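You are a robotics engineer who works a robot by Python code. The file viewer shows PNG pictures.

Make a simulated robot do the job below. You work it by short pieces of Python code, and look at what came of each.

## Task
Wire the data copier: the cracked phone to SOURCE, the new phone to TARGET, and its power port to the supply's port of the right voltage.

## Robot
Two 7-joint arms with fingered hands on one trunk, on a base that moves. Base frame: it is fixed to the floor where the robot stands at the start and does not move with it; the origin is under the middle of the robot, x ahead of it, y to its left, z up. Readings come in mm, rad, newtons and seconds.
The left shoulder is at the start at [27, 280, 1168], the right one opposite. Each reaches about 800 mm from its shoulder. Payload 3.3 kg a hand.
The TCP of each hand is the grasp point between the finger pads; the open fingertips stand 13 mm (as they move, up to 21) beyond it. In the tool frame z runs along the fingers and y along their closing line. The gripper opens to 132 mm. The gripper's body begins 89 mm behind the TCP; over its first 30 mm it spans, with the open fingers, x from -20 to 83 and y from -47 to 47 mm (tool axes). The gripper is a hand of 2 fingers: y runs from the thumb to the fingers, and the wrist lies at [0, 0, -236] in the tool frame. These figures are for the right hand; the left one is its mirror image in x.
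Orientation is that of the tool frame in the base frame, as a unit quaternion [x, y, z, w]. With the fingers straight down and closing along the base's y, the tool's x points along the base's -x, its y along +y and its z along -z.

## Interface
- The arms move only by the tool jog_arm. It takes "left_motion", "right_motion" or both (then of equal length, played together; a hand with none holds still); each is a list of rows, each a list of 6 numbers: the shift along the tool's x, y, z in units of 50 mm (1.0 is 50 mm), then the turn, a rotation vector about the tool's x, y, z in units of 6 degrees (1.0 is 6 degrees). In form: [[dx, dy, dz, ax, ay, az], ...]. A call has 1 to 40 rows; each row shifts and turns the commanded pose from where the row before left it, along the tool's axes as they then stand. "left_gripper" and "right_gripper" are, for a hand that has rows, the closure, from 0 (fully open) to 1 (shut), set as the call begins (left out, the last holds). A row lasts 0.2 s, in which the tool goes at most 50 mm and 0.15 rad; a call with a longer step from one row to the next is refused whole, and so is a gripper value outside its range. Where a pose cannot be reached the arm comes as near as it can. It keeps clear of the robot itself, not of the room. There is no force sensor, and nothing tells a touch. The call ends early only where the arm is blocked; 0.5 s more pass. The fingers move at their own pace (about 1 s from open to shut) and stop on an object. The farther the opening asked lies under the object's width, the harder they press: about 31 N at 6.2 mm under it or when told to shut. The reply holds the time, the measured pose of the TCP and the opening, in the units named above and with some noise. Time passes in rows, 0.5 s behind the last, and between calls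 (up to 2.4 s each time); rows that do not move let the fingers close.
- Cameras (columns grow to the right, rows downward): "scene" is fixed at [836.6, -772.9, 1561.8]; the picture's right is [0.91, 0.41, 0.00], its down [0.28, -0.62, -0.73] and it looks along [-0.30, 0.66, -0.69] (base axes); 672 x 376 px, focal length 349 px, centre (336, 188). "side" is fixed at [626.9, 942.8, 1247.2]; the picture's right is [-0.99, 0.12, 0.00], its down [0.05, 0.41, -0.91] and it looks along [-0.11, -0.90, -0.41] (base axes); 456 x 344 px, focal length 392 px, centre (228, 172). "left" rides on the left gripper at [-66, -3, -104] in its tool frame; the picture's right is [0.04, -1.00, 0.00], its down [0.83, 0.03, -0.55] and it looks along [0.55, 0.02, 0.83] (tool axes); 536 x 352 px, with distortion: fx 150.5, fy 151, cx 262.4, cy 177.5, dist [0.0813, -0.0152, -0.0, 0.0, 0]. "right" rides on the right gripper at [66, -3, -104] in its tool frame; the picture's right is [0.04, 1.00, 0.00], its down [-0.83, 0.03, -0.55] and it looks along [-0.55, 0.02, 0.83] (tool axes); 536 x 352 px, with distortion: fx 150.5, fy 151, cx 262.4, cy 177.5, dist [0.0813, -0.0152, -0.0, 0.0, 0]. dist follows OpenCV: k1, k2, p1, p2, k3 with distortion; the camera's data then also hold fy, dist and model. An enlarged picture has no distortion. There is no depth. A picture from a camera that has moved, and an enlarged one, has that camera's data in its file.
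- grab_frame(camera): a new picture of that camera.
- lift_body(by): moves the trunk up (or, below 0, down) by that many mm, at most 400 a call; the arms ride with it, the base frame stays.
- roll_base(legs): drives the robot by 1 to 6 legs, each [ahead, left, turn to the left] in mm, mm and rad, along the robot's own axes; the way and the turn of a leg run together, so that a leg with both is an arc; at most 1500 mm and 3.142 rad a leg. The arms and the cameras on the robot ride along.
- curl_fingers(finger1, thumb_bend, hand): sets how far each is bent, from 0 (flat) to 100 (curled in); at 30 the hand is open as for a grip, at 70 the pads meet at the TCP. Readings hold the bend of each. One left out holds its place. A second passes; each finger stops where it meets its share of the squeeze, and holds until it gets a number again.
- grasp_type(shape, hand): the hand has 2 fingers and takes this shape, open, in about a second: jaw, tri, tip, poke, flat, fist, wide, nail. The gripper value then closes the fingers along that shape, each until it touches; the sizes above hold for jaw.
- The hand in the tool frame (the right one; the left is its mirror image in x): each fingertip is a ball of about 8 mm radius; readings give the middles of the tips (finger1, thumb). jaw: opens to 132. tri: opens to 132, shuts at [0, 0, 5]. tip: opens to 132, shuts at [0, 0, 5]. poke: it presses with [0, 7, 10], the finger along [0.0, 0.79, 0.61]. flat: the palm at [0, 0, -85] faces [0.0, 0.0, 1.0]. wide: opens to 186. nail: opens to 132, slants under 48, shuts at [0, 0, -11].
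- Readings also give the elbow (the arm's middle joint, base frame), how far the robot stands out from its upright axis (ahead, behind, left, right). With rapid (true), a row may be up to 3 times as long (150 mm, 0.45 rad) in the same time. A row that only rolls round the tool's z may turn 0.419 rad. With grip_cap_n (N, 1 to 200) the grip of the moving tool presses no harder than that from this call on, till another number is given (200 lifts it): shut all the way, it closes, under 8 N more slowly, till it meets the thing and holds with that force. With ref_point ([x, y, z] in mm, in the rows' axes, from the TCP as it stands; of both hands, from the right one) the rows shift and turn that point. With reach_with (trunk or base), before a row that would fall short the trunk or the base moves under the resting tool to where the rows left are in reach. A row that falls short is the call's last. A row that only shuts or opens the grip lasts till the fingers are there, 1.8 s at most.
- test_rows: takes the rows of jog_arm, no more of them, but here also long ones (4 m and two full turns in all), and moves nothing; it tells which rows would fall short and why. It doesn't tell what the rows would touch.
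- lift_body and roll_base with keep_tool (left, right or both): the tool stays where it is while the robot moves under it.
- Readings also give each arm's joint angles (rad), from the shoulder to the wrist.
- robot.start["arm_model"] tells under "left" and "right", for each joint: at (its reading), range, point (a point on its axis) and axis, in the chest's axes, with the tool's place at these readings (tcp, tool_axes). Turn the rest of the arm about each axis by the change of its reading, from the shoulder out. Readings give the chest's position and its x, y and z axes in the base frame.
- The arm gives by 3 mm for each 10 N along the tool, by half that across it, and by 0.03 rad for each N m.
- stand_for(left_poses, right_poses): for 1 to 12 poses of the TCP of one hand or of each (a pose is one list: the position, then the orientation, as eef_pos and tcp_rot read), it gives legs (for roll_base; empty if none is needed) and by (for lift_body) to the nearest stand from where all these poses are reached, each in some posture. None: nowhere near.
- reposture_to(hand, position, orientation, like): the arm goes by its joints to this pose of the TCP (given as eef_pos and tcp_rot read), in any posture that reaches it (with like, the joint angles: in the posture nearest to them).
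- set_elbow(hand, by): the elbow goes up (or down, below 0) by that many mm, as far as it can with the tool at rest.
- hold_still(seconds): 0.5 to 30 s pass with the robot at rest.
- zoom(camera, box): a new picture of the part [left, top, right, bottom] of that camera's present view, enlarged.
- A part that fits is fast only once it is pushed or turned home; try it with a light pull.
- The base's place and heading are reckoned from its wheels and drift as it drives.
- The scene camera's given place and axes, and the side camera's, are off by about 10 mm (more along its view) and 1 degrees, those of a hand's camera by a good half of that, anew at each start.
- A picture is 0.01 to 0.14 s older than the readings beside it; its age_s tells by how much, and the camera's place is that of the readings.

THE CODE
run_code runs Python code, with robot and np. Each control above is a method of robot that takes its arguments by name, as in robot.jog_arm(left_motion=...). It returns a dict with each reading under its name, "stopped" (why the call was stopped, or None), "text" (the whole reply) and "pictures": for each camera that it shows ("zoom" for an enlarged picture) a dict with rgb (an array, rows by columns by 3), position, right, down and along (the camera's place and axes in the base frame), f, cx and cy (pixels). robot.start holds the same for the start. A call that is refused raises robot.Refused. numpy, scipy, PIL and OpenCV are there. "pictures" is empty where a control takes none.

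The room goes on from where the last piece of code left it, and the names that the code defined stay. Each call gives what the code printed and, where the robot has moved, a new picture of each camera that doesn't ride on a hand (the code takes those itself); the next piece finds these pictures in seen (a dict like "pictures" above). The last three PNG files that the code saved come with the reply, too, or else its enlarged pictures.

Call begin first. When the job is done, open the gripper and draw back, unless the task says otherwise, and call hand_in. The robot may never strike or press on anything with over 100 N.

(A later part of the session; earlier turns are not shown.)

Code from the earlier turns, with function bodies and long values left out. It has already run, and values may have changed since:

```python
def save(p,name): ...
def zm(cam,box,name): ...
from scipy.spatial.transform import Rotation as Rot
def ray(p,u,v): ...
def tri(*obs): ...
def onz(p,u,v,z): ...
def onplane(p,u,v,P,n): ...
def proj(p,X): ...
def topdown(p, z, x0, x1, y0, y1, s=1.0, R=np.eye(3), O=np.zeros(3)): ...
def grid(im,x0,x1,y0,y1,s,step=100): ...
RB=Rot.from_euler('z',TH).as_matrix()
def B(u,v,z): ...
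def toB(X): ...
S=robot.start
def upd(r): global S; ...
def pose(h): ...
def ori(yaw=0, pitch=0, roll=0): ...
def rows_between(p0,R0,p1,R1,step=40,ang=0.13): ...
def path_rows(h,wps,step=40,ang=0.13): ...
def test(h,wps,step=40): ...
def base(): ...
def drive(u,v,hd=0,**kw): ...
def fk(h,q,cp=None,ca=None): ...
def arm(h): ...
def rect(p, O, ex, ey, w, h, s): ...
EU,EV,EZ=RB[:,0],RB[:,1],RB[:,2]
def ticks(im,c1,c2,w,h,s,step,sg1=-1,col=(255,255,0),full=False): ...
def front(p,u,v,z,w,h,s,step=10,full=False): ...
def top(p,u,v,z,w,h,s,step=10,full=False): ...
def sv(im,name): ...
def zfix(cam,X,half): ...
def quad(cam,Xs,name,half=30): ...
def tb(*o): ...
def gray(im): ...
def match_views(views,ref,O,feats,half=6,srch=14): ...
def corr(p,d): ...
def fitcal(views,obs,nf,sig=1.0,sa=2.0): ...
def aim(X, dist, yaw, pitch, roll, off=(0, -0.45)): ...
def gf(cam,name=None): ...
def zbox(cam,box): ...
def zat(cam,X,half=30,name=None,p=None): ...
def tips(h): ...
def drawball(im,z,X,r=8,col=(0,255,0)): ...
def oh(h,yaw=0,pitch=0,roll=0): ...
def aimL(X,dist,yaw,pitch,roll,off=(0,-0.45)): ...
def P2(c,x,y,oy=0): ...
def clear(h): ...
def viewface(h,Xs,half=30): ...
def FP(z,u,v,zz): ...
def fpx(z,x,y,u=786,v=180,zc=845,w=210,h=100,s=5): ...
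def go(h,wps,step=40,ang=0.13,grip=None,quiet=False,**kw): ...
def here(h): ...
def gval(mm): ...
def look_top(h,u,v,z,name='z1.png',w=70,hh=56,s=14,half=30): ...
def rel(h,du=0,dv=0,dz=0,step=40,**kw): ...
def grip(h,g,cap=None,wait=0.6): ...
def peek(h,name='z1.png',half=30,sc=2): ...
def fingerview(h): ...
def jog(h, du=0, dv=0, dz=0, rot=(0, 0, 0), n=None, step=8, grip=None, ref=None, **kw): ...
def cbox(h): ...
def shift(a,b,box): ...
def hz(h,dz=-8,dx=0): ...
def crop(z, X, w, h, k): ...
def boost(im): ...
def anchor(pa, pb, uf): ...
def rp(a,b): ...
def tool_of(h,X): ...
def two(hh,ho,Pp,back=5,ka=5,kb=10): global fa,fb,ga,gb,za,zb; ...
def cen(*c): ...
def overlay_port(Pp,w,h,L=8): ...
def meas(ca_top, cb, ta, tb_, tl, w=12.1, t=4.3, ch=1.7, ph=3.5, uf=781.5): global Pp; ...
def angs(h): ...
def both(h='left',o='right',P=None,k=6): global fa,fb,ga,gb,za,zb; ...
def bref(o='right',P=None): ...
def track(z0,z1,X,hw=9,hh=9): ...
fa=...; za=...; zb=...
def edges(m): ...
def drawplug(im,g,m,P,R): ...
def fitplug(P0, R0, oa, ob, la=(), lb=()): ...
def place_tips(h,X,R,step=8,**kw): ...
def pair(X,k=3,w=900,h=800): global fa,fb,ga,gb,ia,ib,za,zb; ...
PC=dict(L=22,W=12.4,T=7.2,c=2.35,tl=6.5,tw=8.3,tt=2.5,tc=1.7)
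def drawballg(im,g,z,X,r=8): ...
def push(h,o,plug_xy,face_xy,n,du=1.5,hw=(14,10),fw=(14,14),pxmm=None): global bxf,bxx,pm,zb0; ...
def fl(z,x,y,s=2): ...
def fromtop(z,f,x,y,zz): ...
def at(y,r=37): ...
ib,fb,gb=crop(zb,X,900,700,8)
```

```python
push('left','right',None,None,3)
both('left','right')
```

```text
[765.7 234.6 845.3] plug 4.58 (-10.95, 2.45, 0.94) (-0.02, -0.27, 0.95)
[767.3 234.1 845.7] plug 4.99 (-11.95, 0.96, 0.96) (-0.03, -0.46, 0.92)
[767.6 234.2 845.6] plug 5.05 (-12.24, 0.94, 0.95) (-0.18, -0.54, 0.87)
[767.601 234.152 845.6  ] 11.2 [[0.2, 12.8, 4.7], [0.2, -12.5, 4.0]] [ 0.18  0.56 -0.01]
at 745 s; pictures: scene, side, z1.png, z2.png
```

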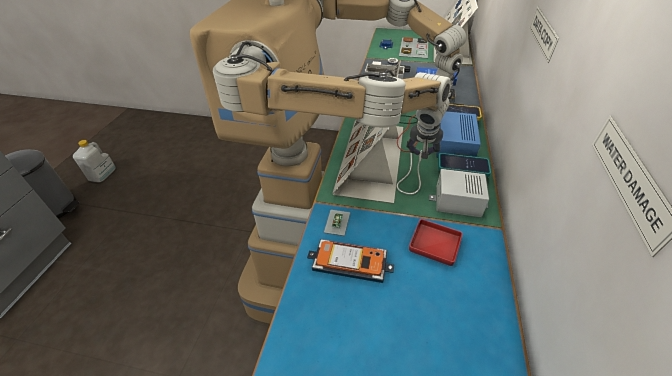

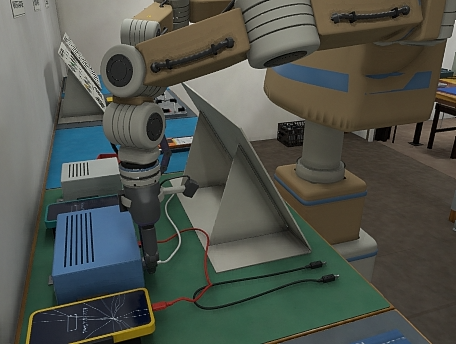

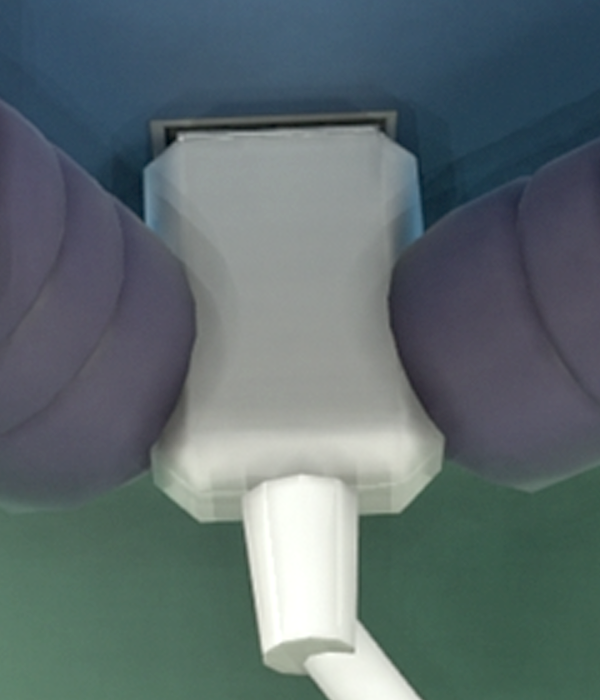

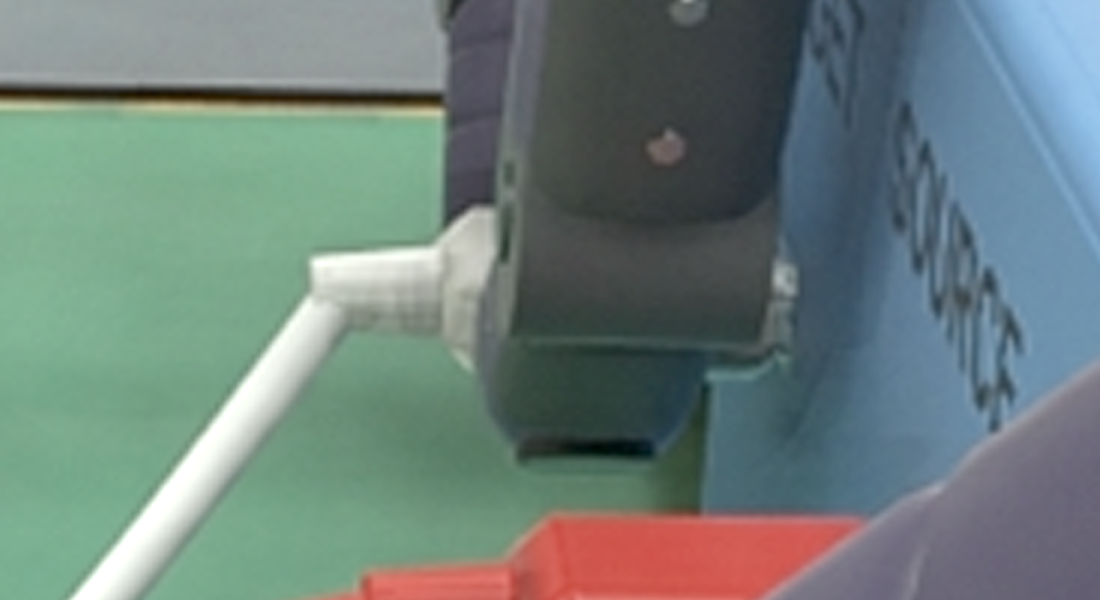

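```python
push('left','right',None,None,1)
jog('left',du=-5.5,step=1)
push('left','right',None,None,1,du=0.01)
grip('left',gval(30),wait=0.8)
jog('left',du=-8,dz=45,step=8)
both('left','right')
go('left',[(B(752,204,892),oh('left',0,0,0))],step=10)
z=zat('left',B(775,204,841),40);sv(top(z,765,204,843,110,60,10,5),'z3.png')
```

```text
[766.1 234.9 845.7] plug 5.04 (-15.11, 2.93, 0.96) (-3.08, 1.25, 0.88)
[765.4 234.7 845.5] plug 5.07 (-14.63, 3.14, 0.96) (-2.52, 0.76, 0.82)
left open 30.8 [[-0.8, 23.5, 5.2], [0.6, -24.5, 4.7]]
[759.011 234.183 891.1  ] 30.8 [[-0.8, 23.5, 5.2], [0.6, -24.5, 4.7]] [0.  0.  0.1]
left at B [752.8 202.9 891.9] err [ 0.8 -1.1 -0.1] ang [ 0.1 -0.  -0. ] open 30.8
at 753 s; pictures: scene, side, z1.png, z2.png, z3.png
```

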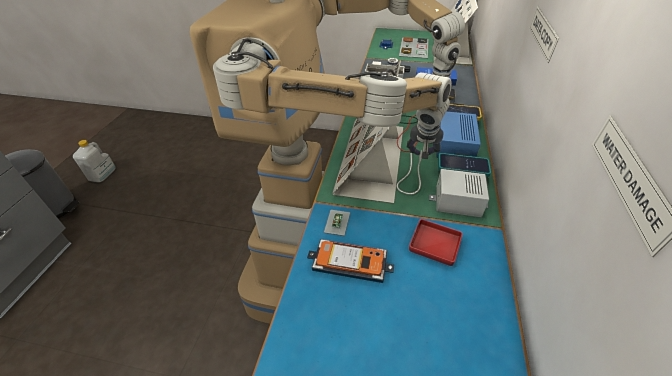

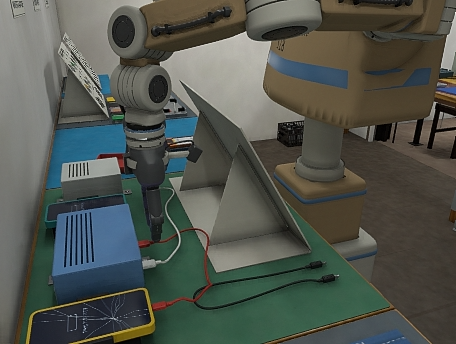

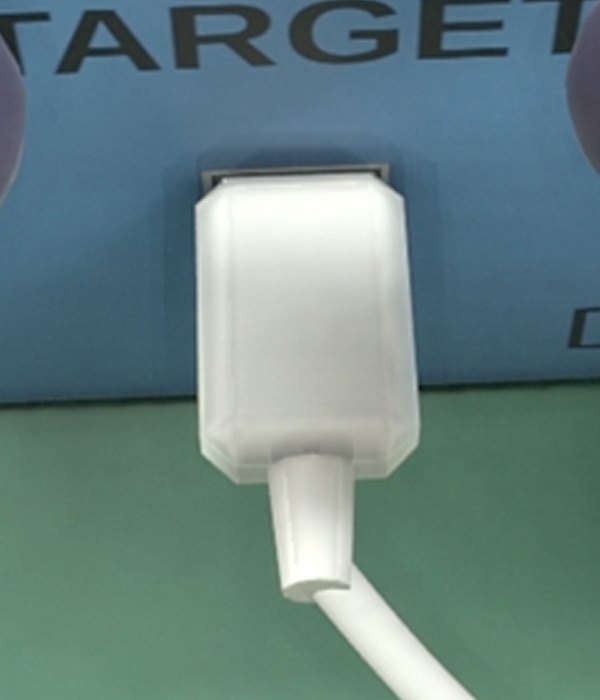

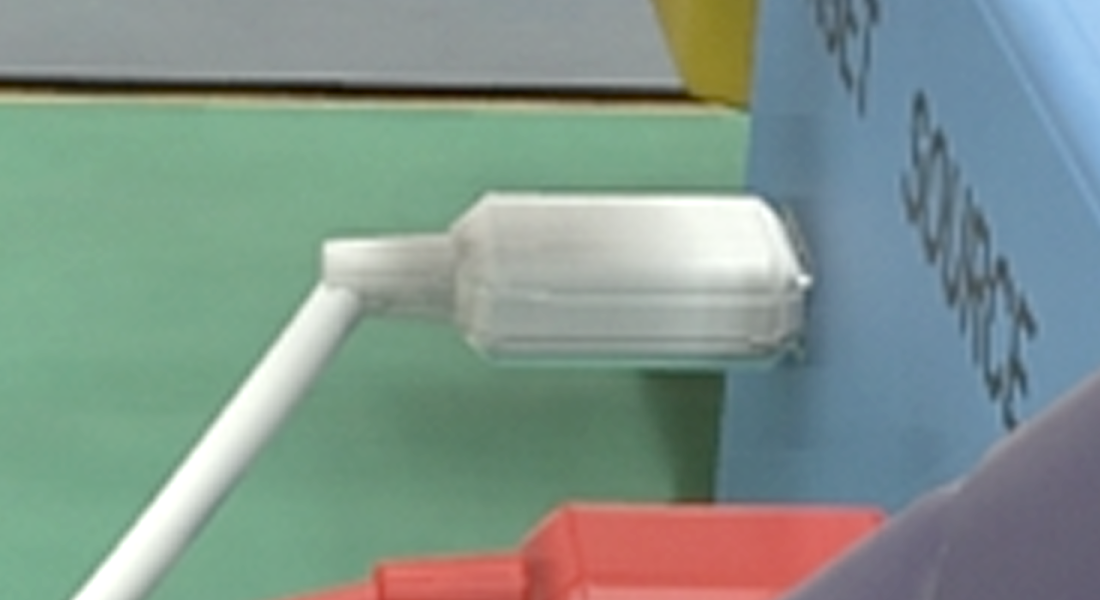

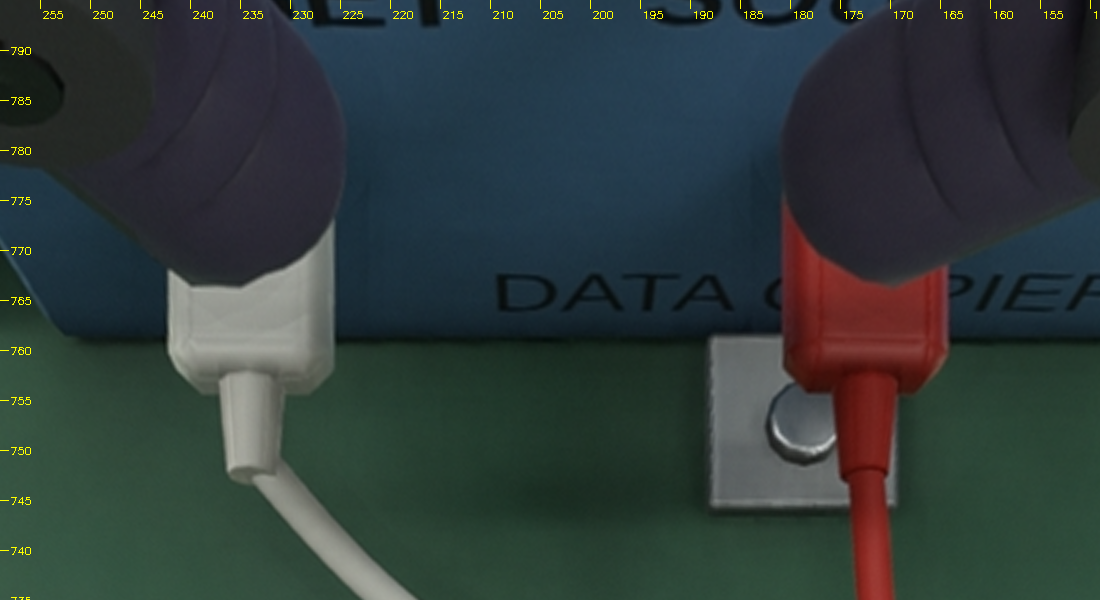

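```python
bv=toB(base()[0])[1];H=B(742,bv,905)
RR=oh('right',-15,-10,45);RL=oh('left',-15,15,-45)
for h,R in(('right',RR),('left',RL)):
    print(h,'wrist',toB(H-236*R[:,2]).round(0),'cam',toB(H+R@[85 if h=='right' else -85,0,-104]).round(0),'fingers',toB(H+R@[0,57,-43]).round(0),toB(H+R@[0,-57,-43]).round(0))
wr=[(B(725,-25,915),oh('right',60,15,0)),(B(738,bv,915),oh('right',20,0,22)),(H,RR)]
wl=[(B(745,160,940),oh('left',-5,5,-15)),(H-RL[:,2]*70,RL)]
print(test('right',wr));print(test('left',wl))
for P,R in wr: print(toB(P-236*R[:,2]).round(0),toB(P+R@[85,0,-104]).round(0),toB(P+R@[0,57,-43]).round(0),toB(P+R@[0,-57,-43]).round(0))
peek('right','z1.png');print(S['right_opening'],S['right_fingertips'])
```

```text
right wrist [ 739. -198. 1069.] cam [657. -92. 988.] fingers [752. -21. 975.] [731. -99. 895.]
left wrist [ 725.  142. 1066.] cam [651.  53. 960.] fingers [728. -37. 975.] [749.  41. 894.]
every row is in reach
right fingertips at the last pose, as now bent (base frame): [[729.0, 140.0, 911.0], [729.0, 125.0, 897.0]]
every row is in reach
left fingertips at the last pose, as now bent (base frame): [[714.0, 160.0, 966.0], [716.0, 193.0, 932.0]]
[ 694.  -78. 1143.] [ 670. -119.  993.] [670.  -6. 957.] [769. -63. 957.]
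[ 768. -112. 1134.] [ 671.  -95. 1011.] [725.   5. 976.] [762. -94. 934.]
[ 739. -198. 1069.] [657. -92. 988.] [752. -21. 975.] [731. -99. 895.]
5.5 [[0.3, 11.7, 5.1], [0.8, -8.2, 4.0]]
at 753 s; pictures: scene, side, z1.png
```

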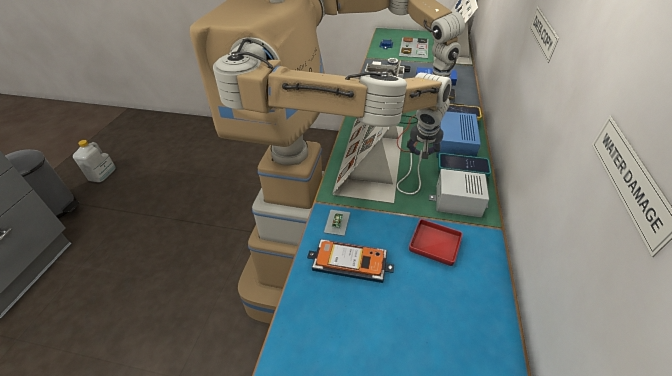

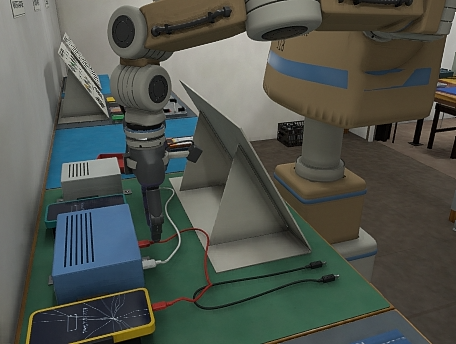

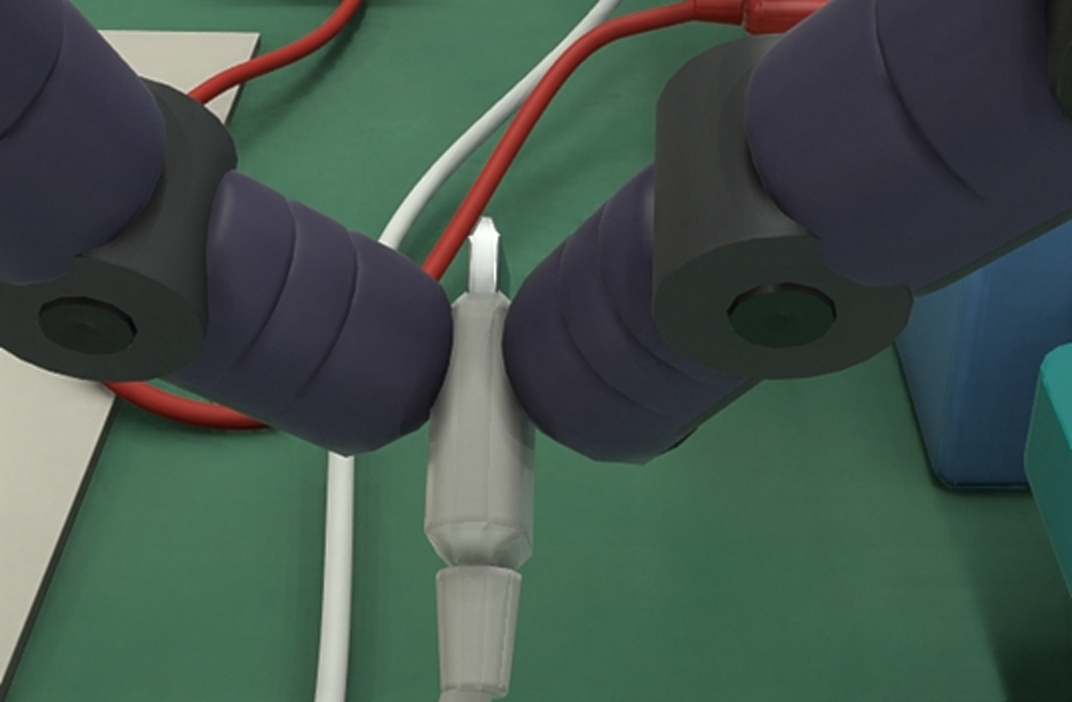

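```python
H=B(748,10,908)
wr=[(B(738,-15,915),oh('right',60,15,0)),(B(745,0,918),oh('right',20,0,22)),(H,RR)]
t=test('right',wr);print(t)
if t.startswith('every'):
    go('right',wr,step=12,ang=0.1);clear('right')
    wl=[(B(762,170,940),oh('left',-5,0,-15)),(B(760,100,955),oh('left',-15,8,-35)),(H-RL[:,2]*60,RL)]
    t=test('left',wl);print(t)
    if t.startswith('every'):
        go('left',wl,step=15,ang=0.1,grip=gval(24));clear('left')
        X=np.mean(tips('right'),0);pair(X-EU*5,k=3)
        ia,fa,ga=crop(za,X-EU*5,900,800,4);sv(boost(ia),'z1.png')
```

```text
every row is in reach
right fingertips at the last pose, as now bent (base frame): [[727.0, 179.0, 914.0], [726.0, 164.0, 900.0]]
right at B [746.6   9.6 909.1] err [-1.4 -0.4  1.1] ang [-0.3 -0.1 -0.1] open 5.5
 card clearance upper,fore,j5,wrist,hand [197, 120, 120, 118, 103] cam 30
every row is in reach
left fingertips at the last pose, as now bent (base frame): [[713.0, 191.0, 961.0], [715.0, 225.0, 928.0]]
left at B [740.9  53.8 947.4] err [-2.7  0.2 -1.6] ang [ 0.1  0.1 -0.3] open 24.4
 card clearance upper,fore,j5,wrist,hand [200, 120, 112, 106, 102] cam 20
at 762 s; pictures: scene, side, z2.png, z1.png
```

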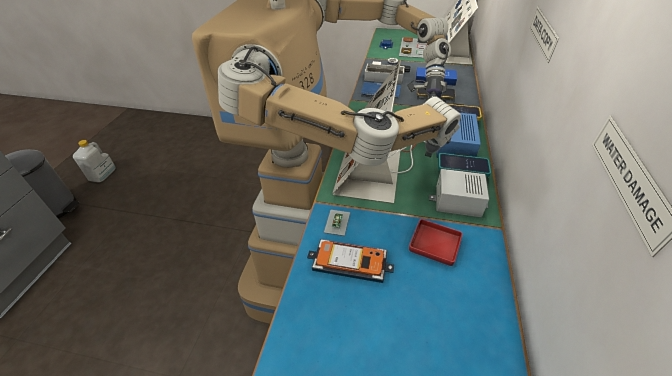

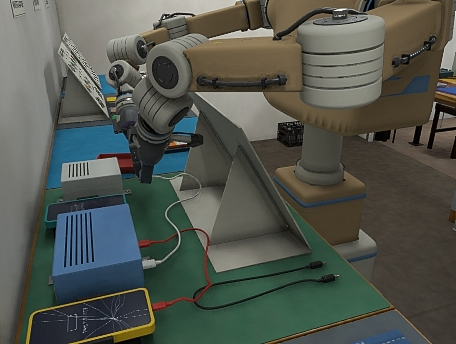

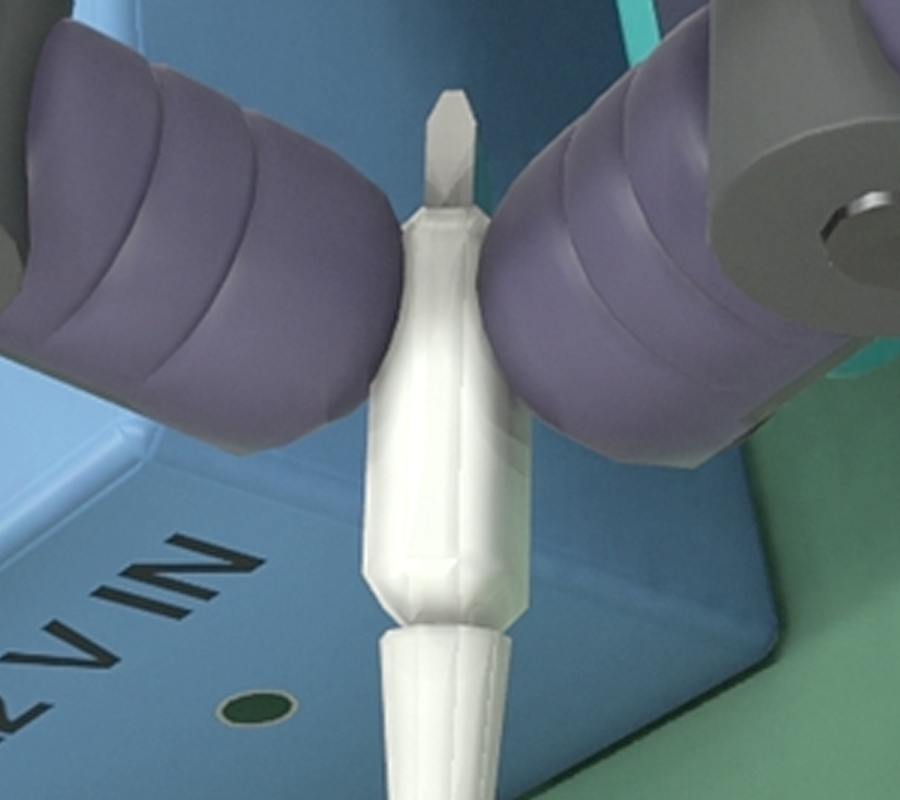

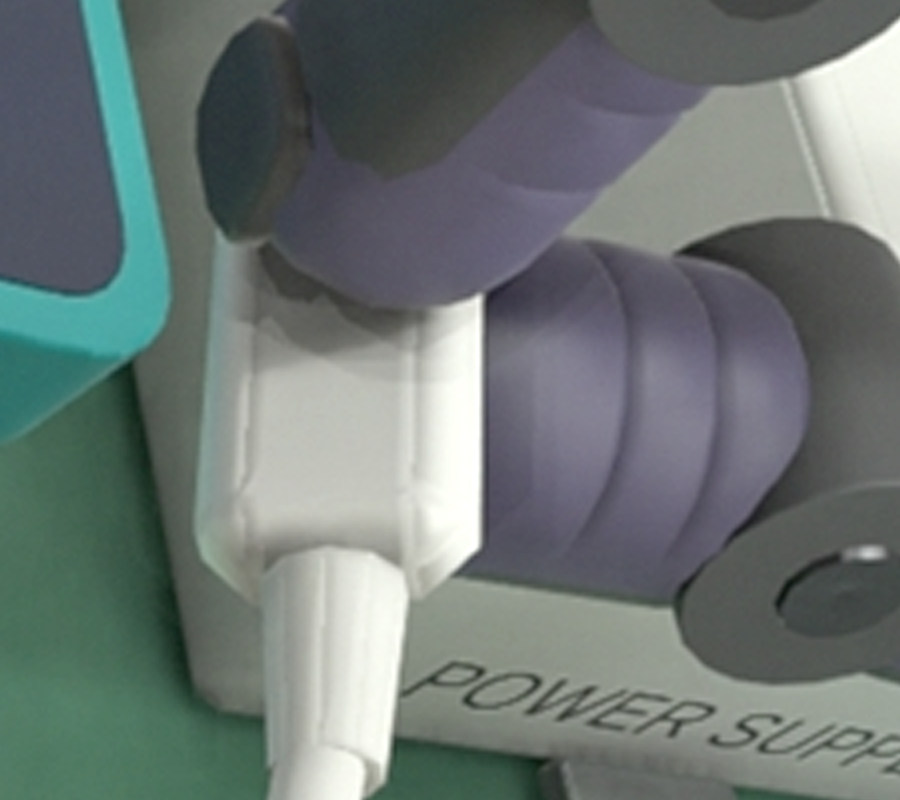

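```python
R0=RB@Rot.from_euler('z',-15,degrees=True).as_matrix()@Rot.from_euler('x',-45,degrees=True).as_matrix()
P0=np.mean(tips('right'),0)-R0[:,0]*6
a=8.65
oa=[((-a,3.85,3.6),(240,503)),((-a,-3.85,3.6),(405,492)),((-a,6.2,1.25),(197,532)),((-a,-6.2,1.25),(481,525))]
la=[((-a,3.85,3.6),(a,3.85,3.6),(256,350)),((-a,-3.85,3.6),(a,-3.85,3.6),(418,340)),((-a,6.2,1.25),(a,6.2,1.25),(215,250)),((-a,-6.2,1.25),(a,-6.2,1.25),(484,310))]
ob=[((-a,-6.2,1.25),(412,557)),((-a,-6.2,-1.25),(460,560)),((-a,-3.85,3.6),(363,572)),((11,-3.85,1.25),(425,207)),((11,-3.85,-1.25),(472,207))]
lb=[((-a,-3.85,3.6),(a,-3.85,3.6),(369,390))]
PP,RP,off=fitplug(P0,R0,oa,ob,la,lb)
print('plug',toB(PP).round(1),'right balls in plug frame',[(RP.T@(x-off-PP)).round(1) for x in tips('right')])
im1=drawplug(boost(ia),ga,PC,PP,RP);im2=drawplug(boost(ib),gb,PC,PP+off,RP)
sv(np.hstack([im1[:,100:700],im2[:,150:750]]),'z1.png')
Pr,Rr=pose('right');print('right z axis in plug frame',(RP.T@Rr[:,2]).round(2),'y',(RP.T@Rr[:,1]).round(2))
Pl,Rl=pose('left');print('left z axis in plug frame',(RP.T@Rl[:,2]).round(2),'y',(RP.T@Rl[:,1]).round(2))
```

```text
rms px 4.1 rot deg (roll,pitch,yaw) [-3.8 -2.3 -3.3] offB [ 0.4 -1.4 -2.1]
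plug [742.3  19.7 905.7] right balls in plug frame [array([ 5.2, -4.2, 10.2]), array([ 4.1, -4.2, -9.8])]
right z axis in plug frame [-0.23  0.97  0.07] y [ 0.04 -0.06  1.  ]
left z axis in plug frame [ 0.21  0.08 -0.97] y [ 0.05 -1.   -0.07]
at 762 s; pictures: z1.png
```

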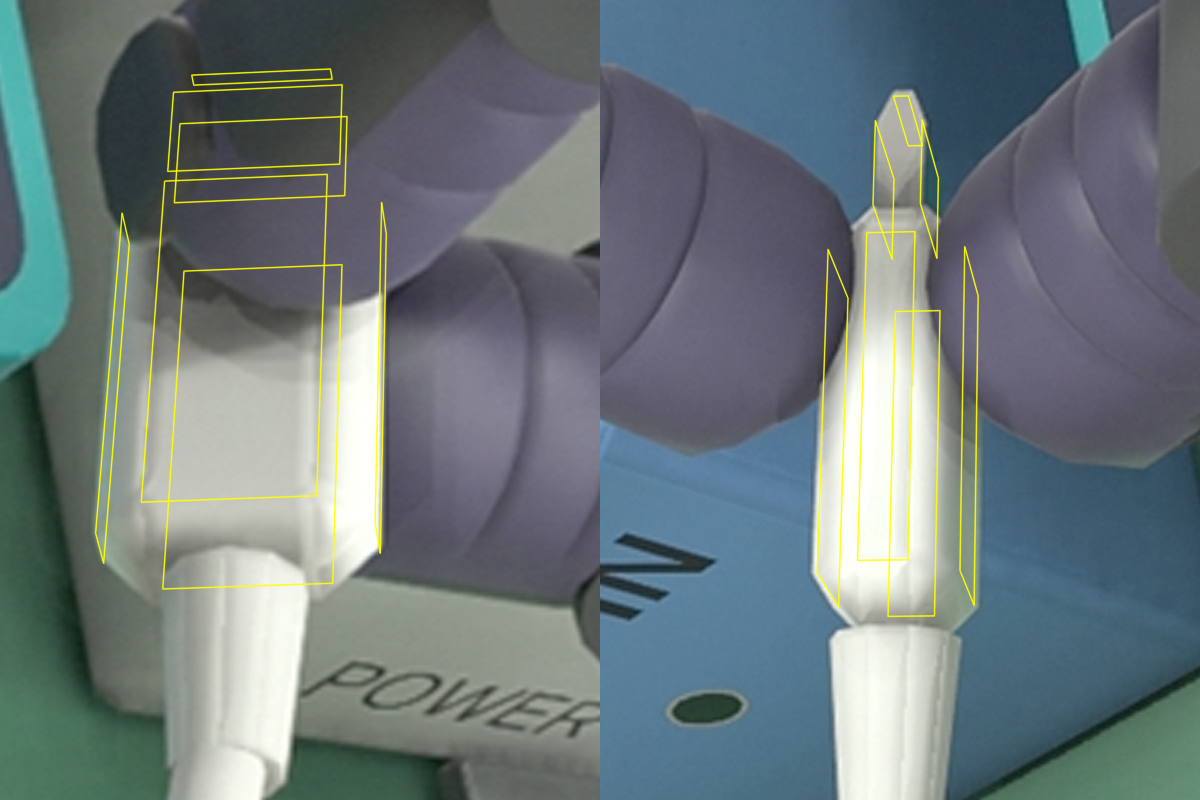

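```python
RLt=RP@RB.T@oh('left',0,13.5)
G=PP+RP@np.array([-5.8,0,0])
place_tips('left',G-RLt[:,2]*40,RLt,step=8,ang=0.05)
place_tips('left',G-RLt[:,2]*18,RLt,step=5)
def hv(k=3):
    global im1,im2
    pair(PP-RP[:,0]*3,k=k)
    im1=drawplug(boost(ia),ga,PC,PP,RP);im2=drawplug(boost(ib),gb,PC,PP+off,RP)
    for x in tips('left'): drawballg(im1,ga,za,x);drawballg(im2,gb,zb,x+off)
    sv(im1,'z1.png');sv(im2,'z2.png')
    print('left balls in plug frame',[(RP.T@(x-PP)).round(1) for x in tips('left')])
hv(2.2)
```

```text
left at B [733.2  58.2 936.3] err [-0.3  1.6  2.7] ang [ 0.2 -0.1  0.2] open 24.4
left at B [736.8  38.9 919.7] err [ 1.7 -0.6 -0.2] ang [ 0.1  0.  -0.1] open 24.4
left balls in plug frame [array([ -8.1, -19.3,  17.5]), array([-7.9, 21.1, 17. ])]
at 764 s; pictures: scene, side, z1.png, z2.png
```

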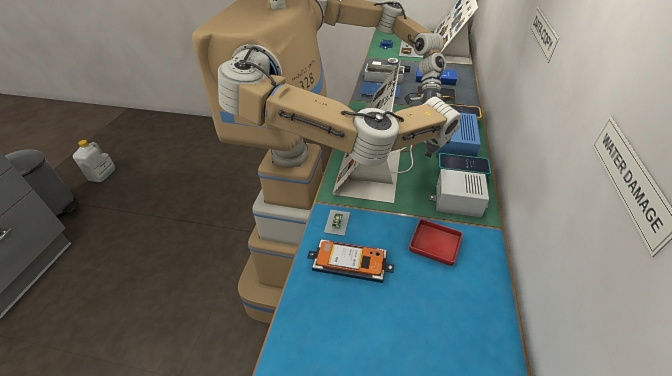

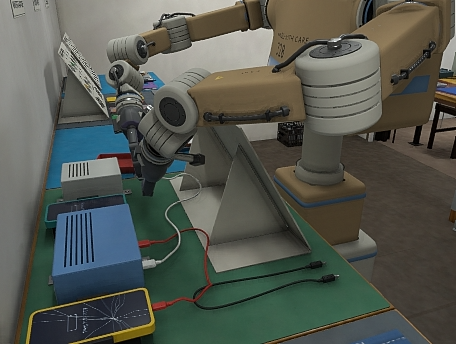

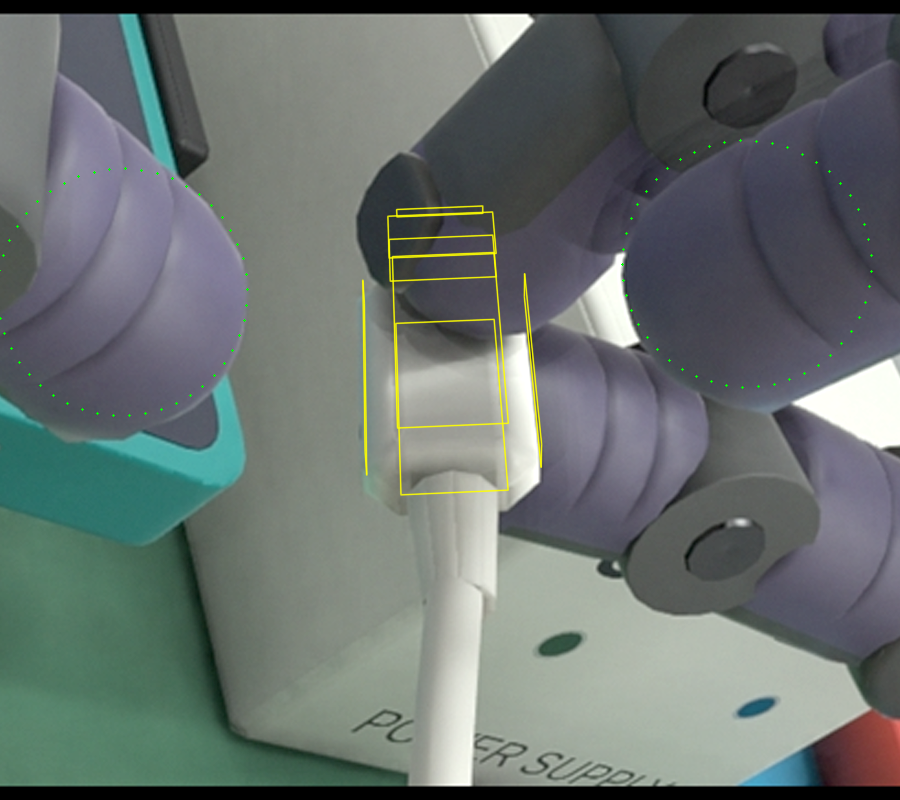

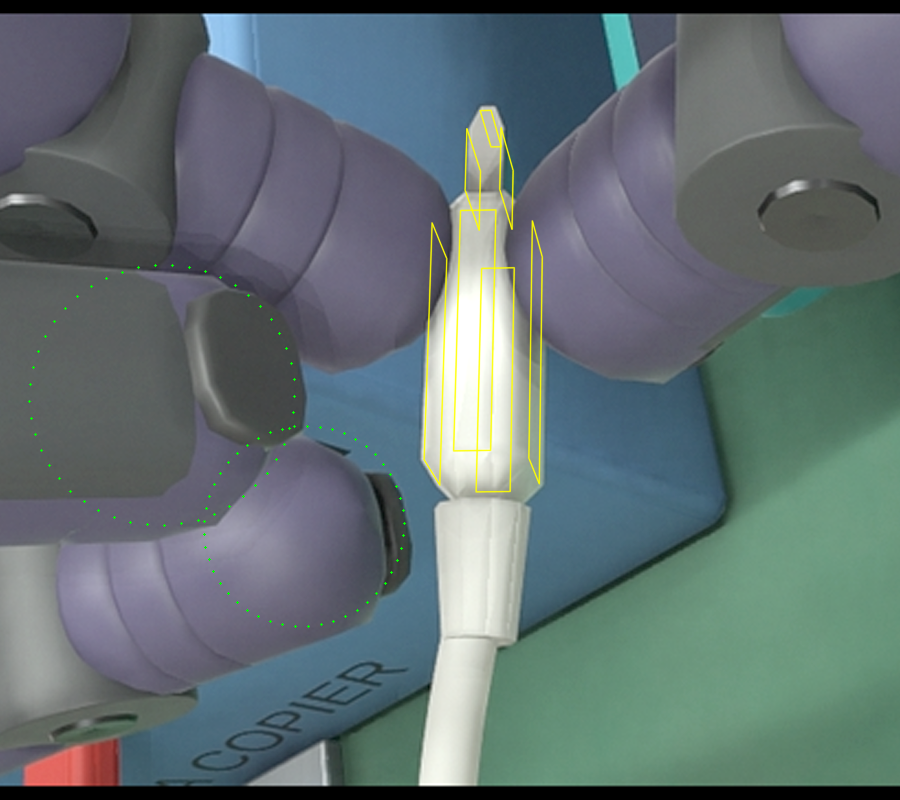

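```python
def topf(tgt,step=2.5):
    m=RP.T@(np.mean(tips('left'),0)-PP);d=toB(RP@(np.array(tgt)-m));jog('left',*d,step=step)
topf([-8,0,7]);topf([-6.5,0,0.3],2)
hv(2.2)
print(S['right_opening'],S['right_fingertips'])
```

```text
left balls in plug frame [array([ -7.2, -17.8,  -0.2]), array([-6.9, 22.6, -0.7])]
5.5 [[0.3, 11.7, 5.1], [0.8, -8.2, 4.0]]
at 766 s; pictures: scene, side, z1.png, z2.png
```

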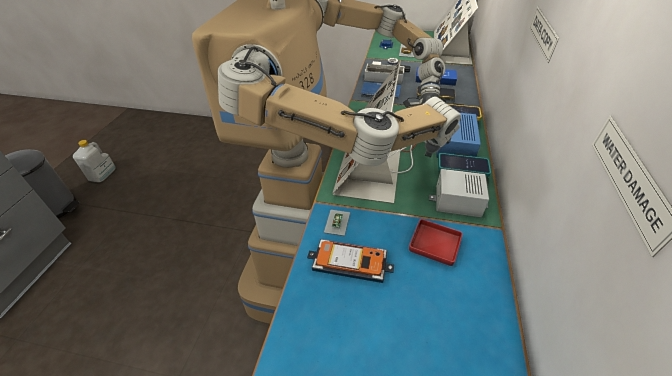

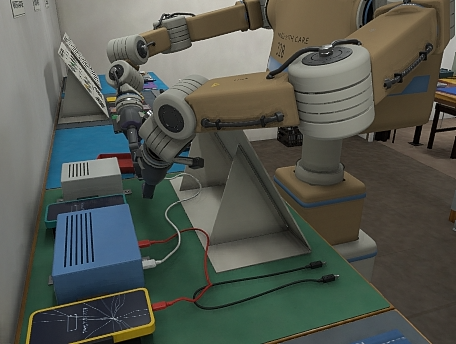

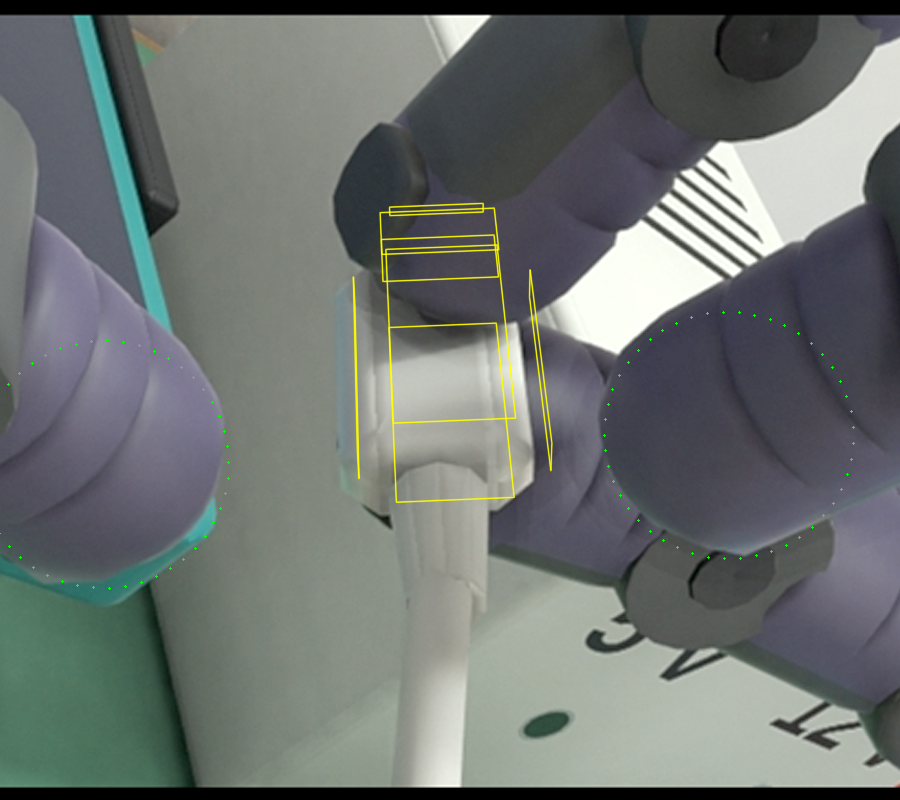

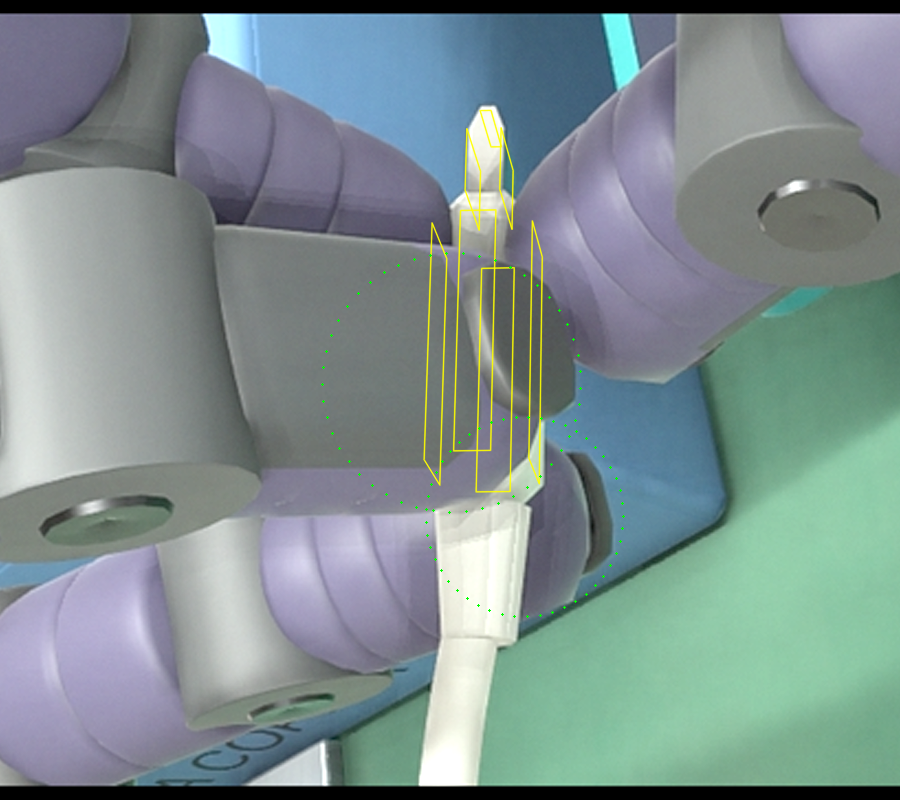

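```python
jog('left',*toB(RP@np.array([1.4,-1.1,0])),step=1)
grip('left',1.0,cap=10,wait=0.8)
hv(2.2)
```

```text
left open 9.5 [[-0.1, 11.7, 5.0], [-0.3, -12.1, 4.2]]
left balls in plug frame [array([ -5.7, -12.9,  -0.4]), array([-6.1, 10.9,  0.4])]
at 769 s; pictures: scene, side, z1.png, z2.png
```

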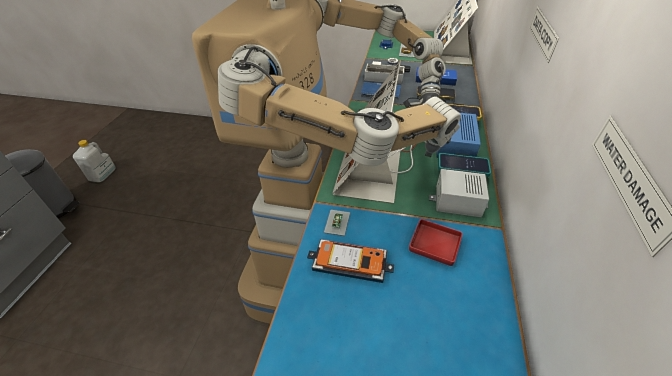

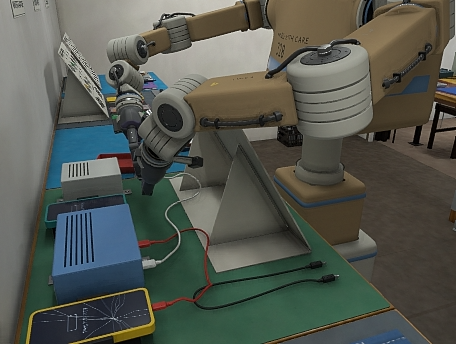

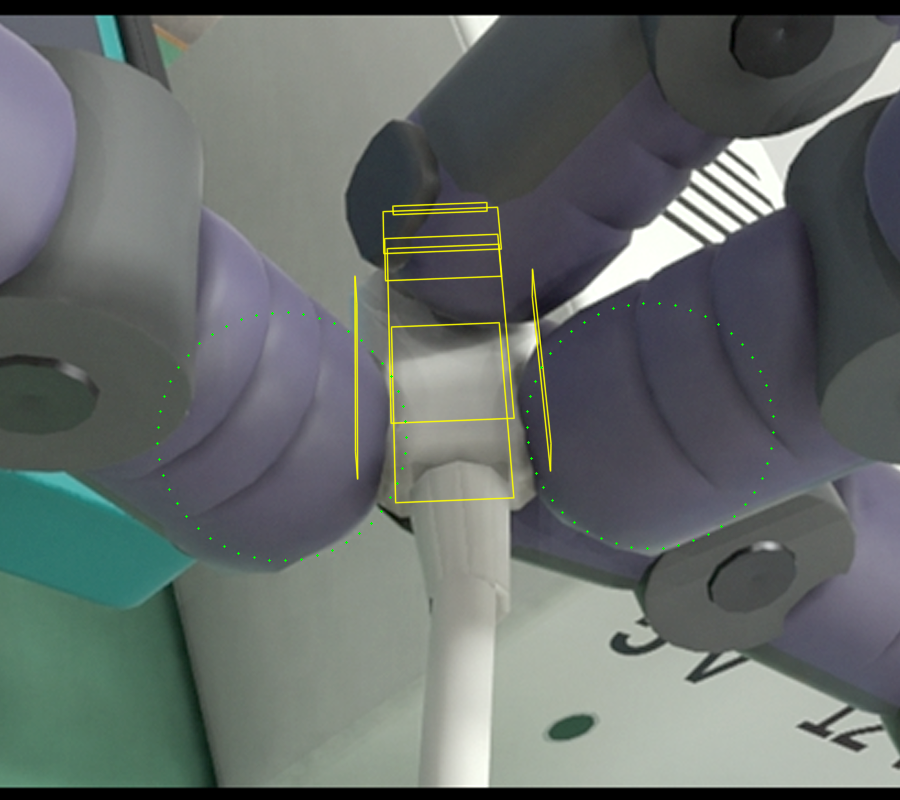

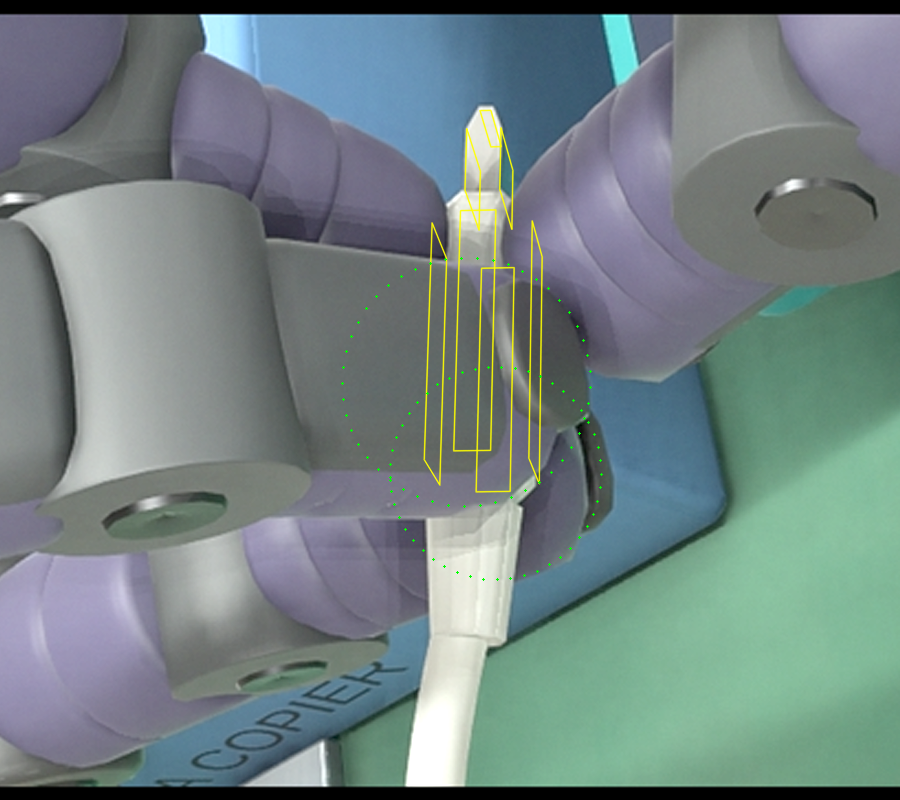

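```python
grip('left',1.0,cap=20,wait=0.5)
grip('right',gval(18),wait=0.6)
jog('right',*toB(RP@np.array([5,-3,0])),step=2)
jog('right',*toB(RP@np.array([9,-24,0])),step=4)
print(S['left_opening'],S['left_fingertips'])
hv(2.6)
```

```text
left open 9.3 [[0.2, 11.3, 3.4], [0.7, -10.4, 3.2]]
right open 18.3 [[0.4, 16.8, 5.1], [0.4, -16.9, 5.6]]
9.3 [[0.2, 11.3, 3.4], [0.7, -10.4, 3.2]]
left balls in plug frame [array([ -5.8, -12.7,   1.3]), array([-5.4,  9. ,  1.6])]
at 775 s; pictures: scene, side, z1.png, z2.png
```

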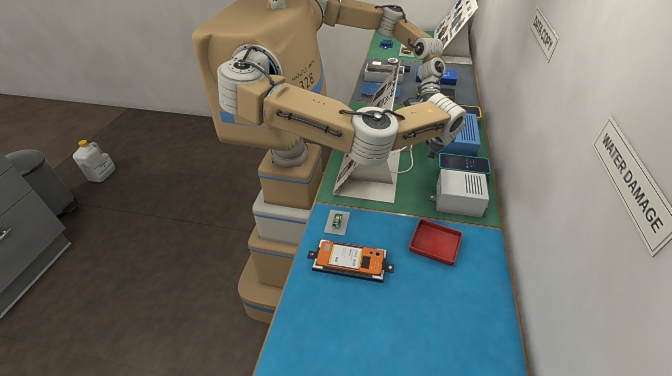

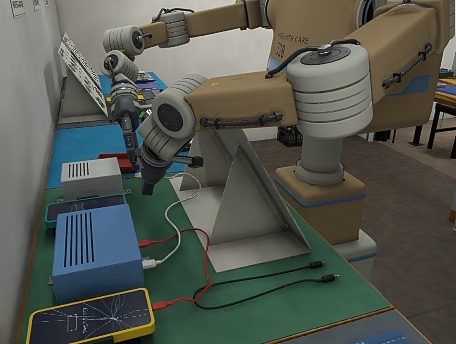

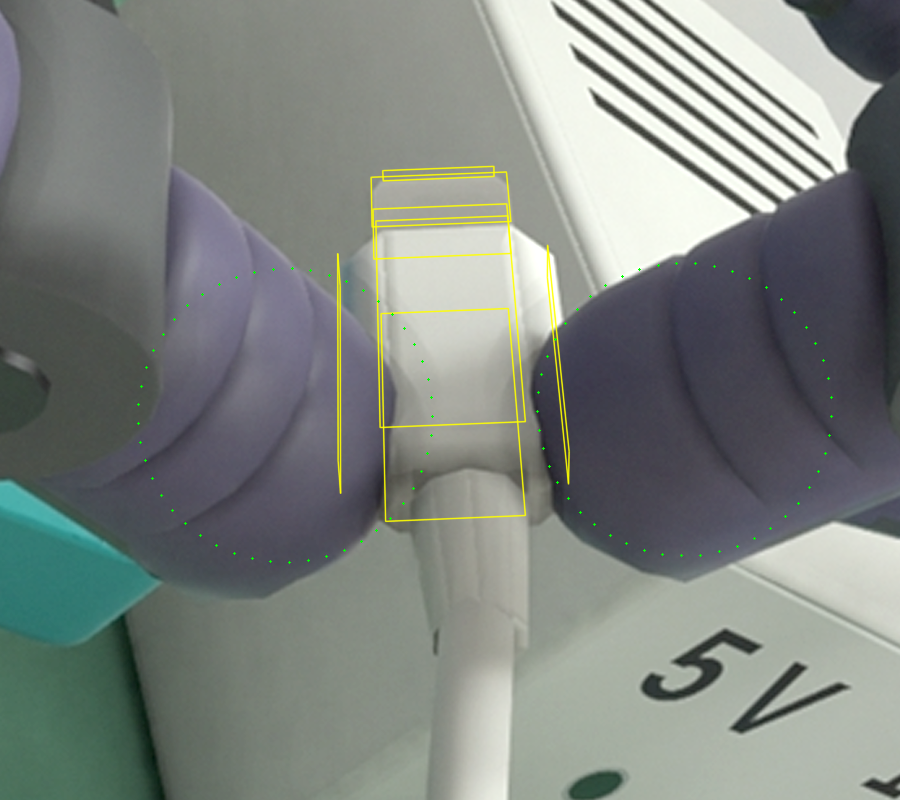

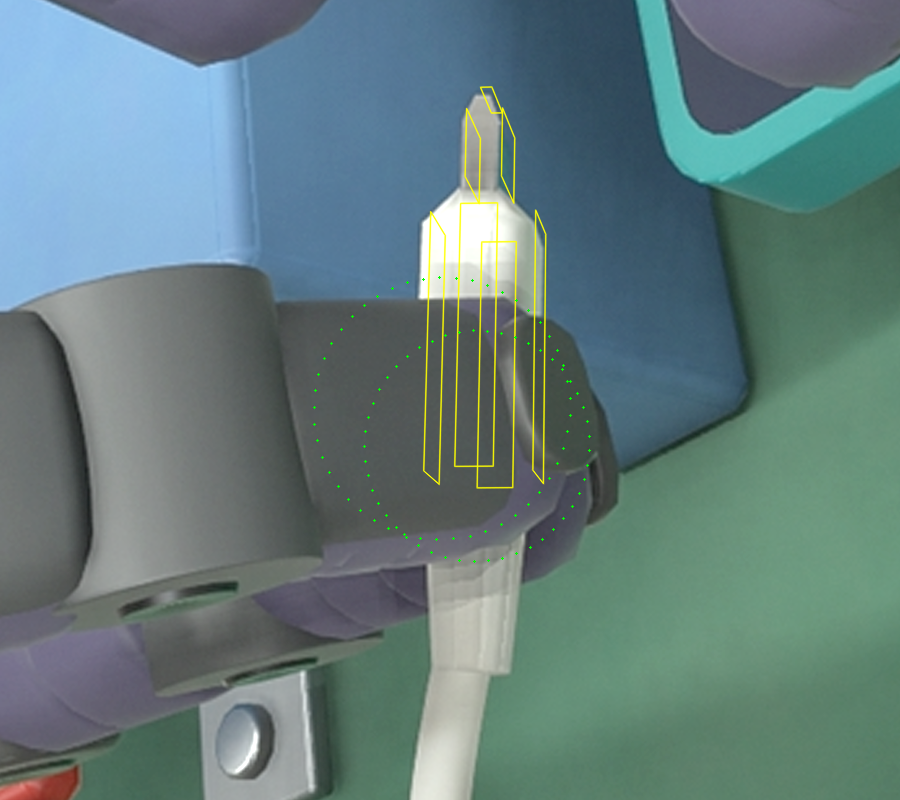

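```python
wr=[(B(762,-60,940),oh('right',-15,-5,35)),(B(752,-120,940),oh('right',20,0,18)),(B(735,-150,915),oh('right',60,15,0)),(B(720,-150,892),ori(88,25))]
t=test('right',wr);print(t)
assert t.startswith('every')
go('right',wr,step=15,ang=0.12,grip=gval(70));clear('right')
drive(277,-120,keep_tool='both')
print(here('left'),here('right'))
RI=oh('left',0,13.5,0)
wl=[(B(745,12,890),oh('left',-6,13.5,-15)),(B(746,10,847),RI)]
print(test('left',wl));clear('left')
```

```text
every row is in reach
right fingertips at the last pose, as now bent (base frame): [[717.0, 6.0, 888.0], [751.0, 12.0, 888.0]]
right at B [ 720.6 -150.9  892.1] err [ 0.6 -0.9  0.1] ang [ 0.2  0.3 -0.2] open 69.2
 card clearance upper,fore,j5,wrist,hand [301, 165, 132, 110, 74] cam 128
base B [ 282.1 -117.6    0. ] hd -0.3
[736.961  27.435 908.9  ] [ 720.637 -146.48   892.1  ]
every row is in reach
left fingertips at the last pose, as now bent (base frame): [[730.0, 159.0, 843.0], [725.0, 180.0, 843.0]]
 card clearance upper,fore,j5,wrist,hand [164, 67, 83, 94, 92] cam 9
at 782 s; pictures: scene, side
```

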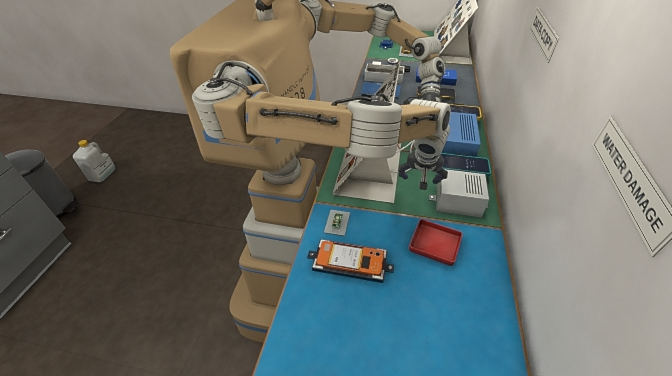

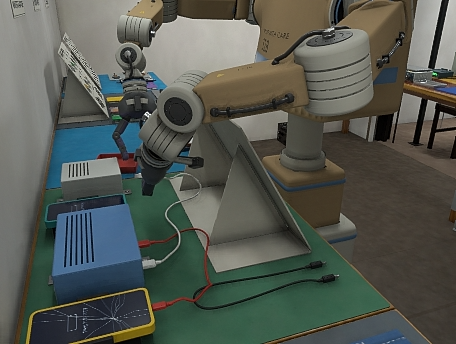

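```python
print(S['left_elbow'],S['chest'] if 'chest' in S else [k for k in S])
upd(robot.set_elbow(hand='left',by=90));clear('left');print(toB(np.array(S['left_elbow'])),here('left'),S['left_opening'])
go('left',[(B(750,12,895),oh('left',-6,13.5,-20))],step=10,ang=0.08);clear('left');print(toB(np.array(S['left_elbow'])))
```

```text
[437.1, 450.2, 1159.8] ['stopped', 'text', 't', 'left_eef_pos', 'left_tcp_rot', 'left_opening', 'left_shape', 'left_bend', 'left_fingertips', 'left_joint angles', 'left_elbow', 'right_eef_pos', 'right_tcp_rot', 'right_opening', 'right_shape', 'right_bend', 'right_fingertips', 'right_joint angles', 'right_elbow', 'trunk travel left (down, up)', 'robot x, y, heading', 'stands out', 'chest position', 'chest axes', 'pictures']
 card clearance upper,fore,j5,wrist,hand [197, 67, 69, 95, 93] cam 10
[ 544.36   325.609 1237.6  ] [736.885  27.554 908.9  ] 9.3
left at B [749.8  13.7 895.6] err [-0.2  1.7  0.6] ang [ 0.2 -0.1  0.1] open 9.3
 card clearance upper,fore,j5,wrist,hand [205, 125, 92, 87, 89] cam 10
[ 578.506  262.998 1270.4  ]
at 785 s; pictures: scene, side
```

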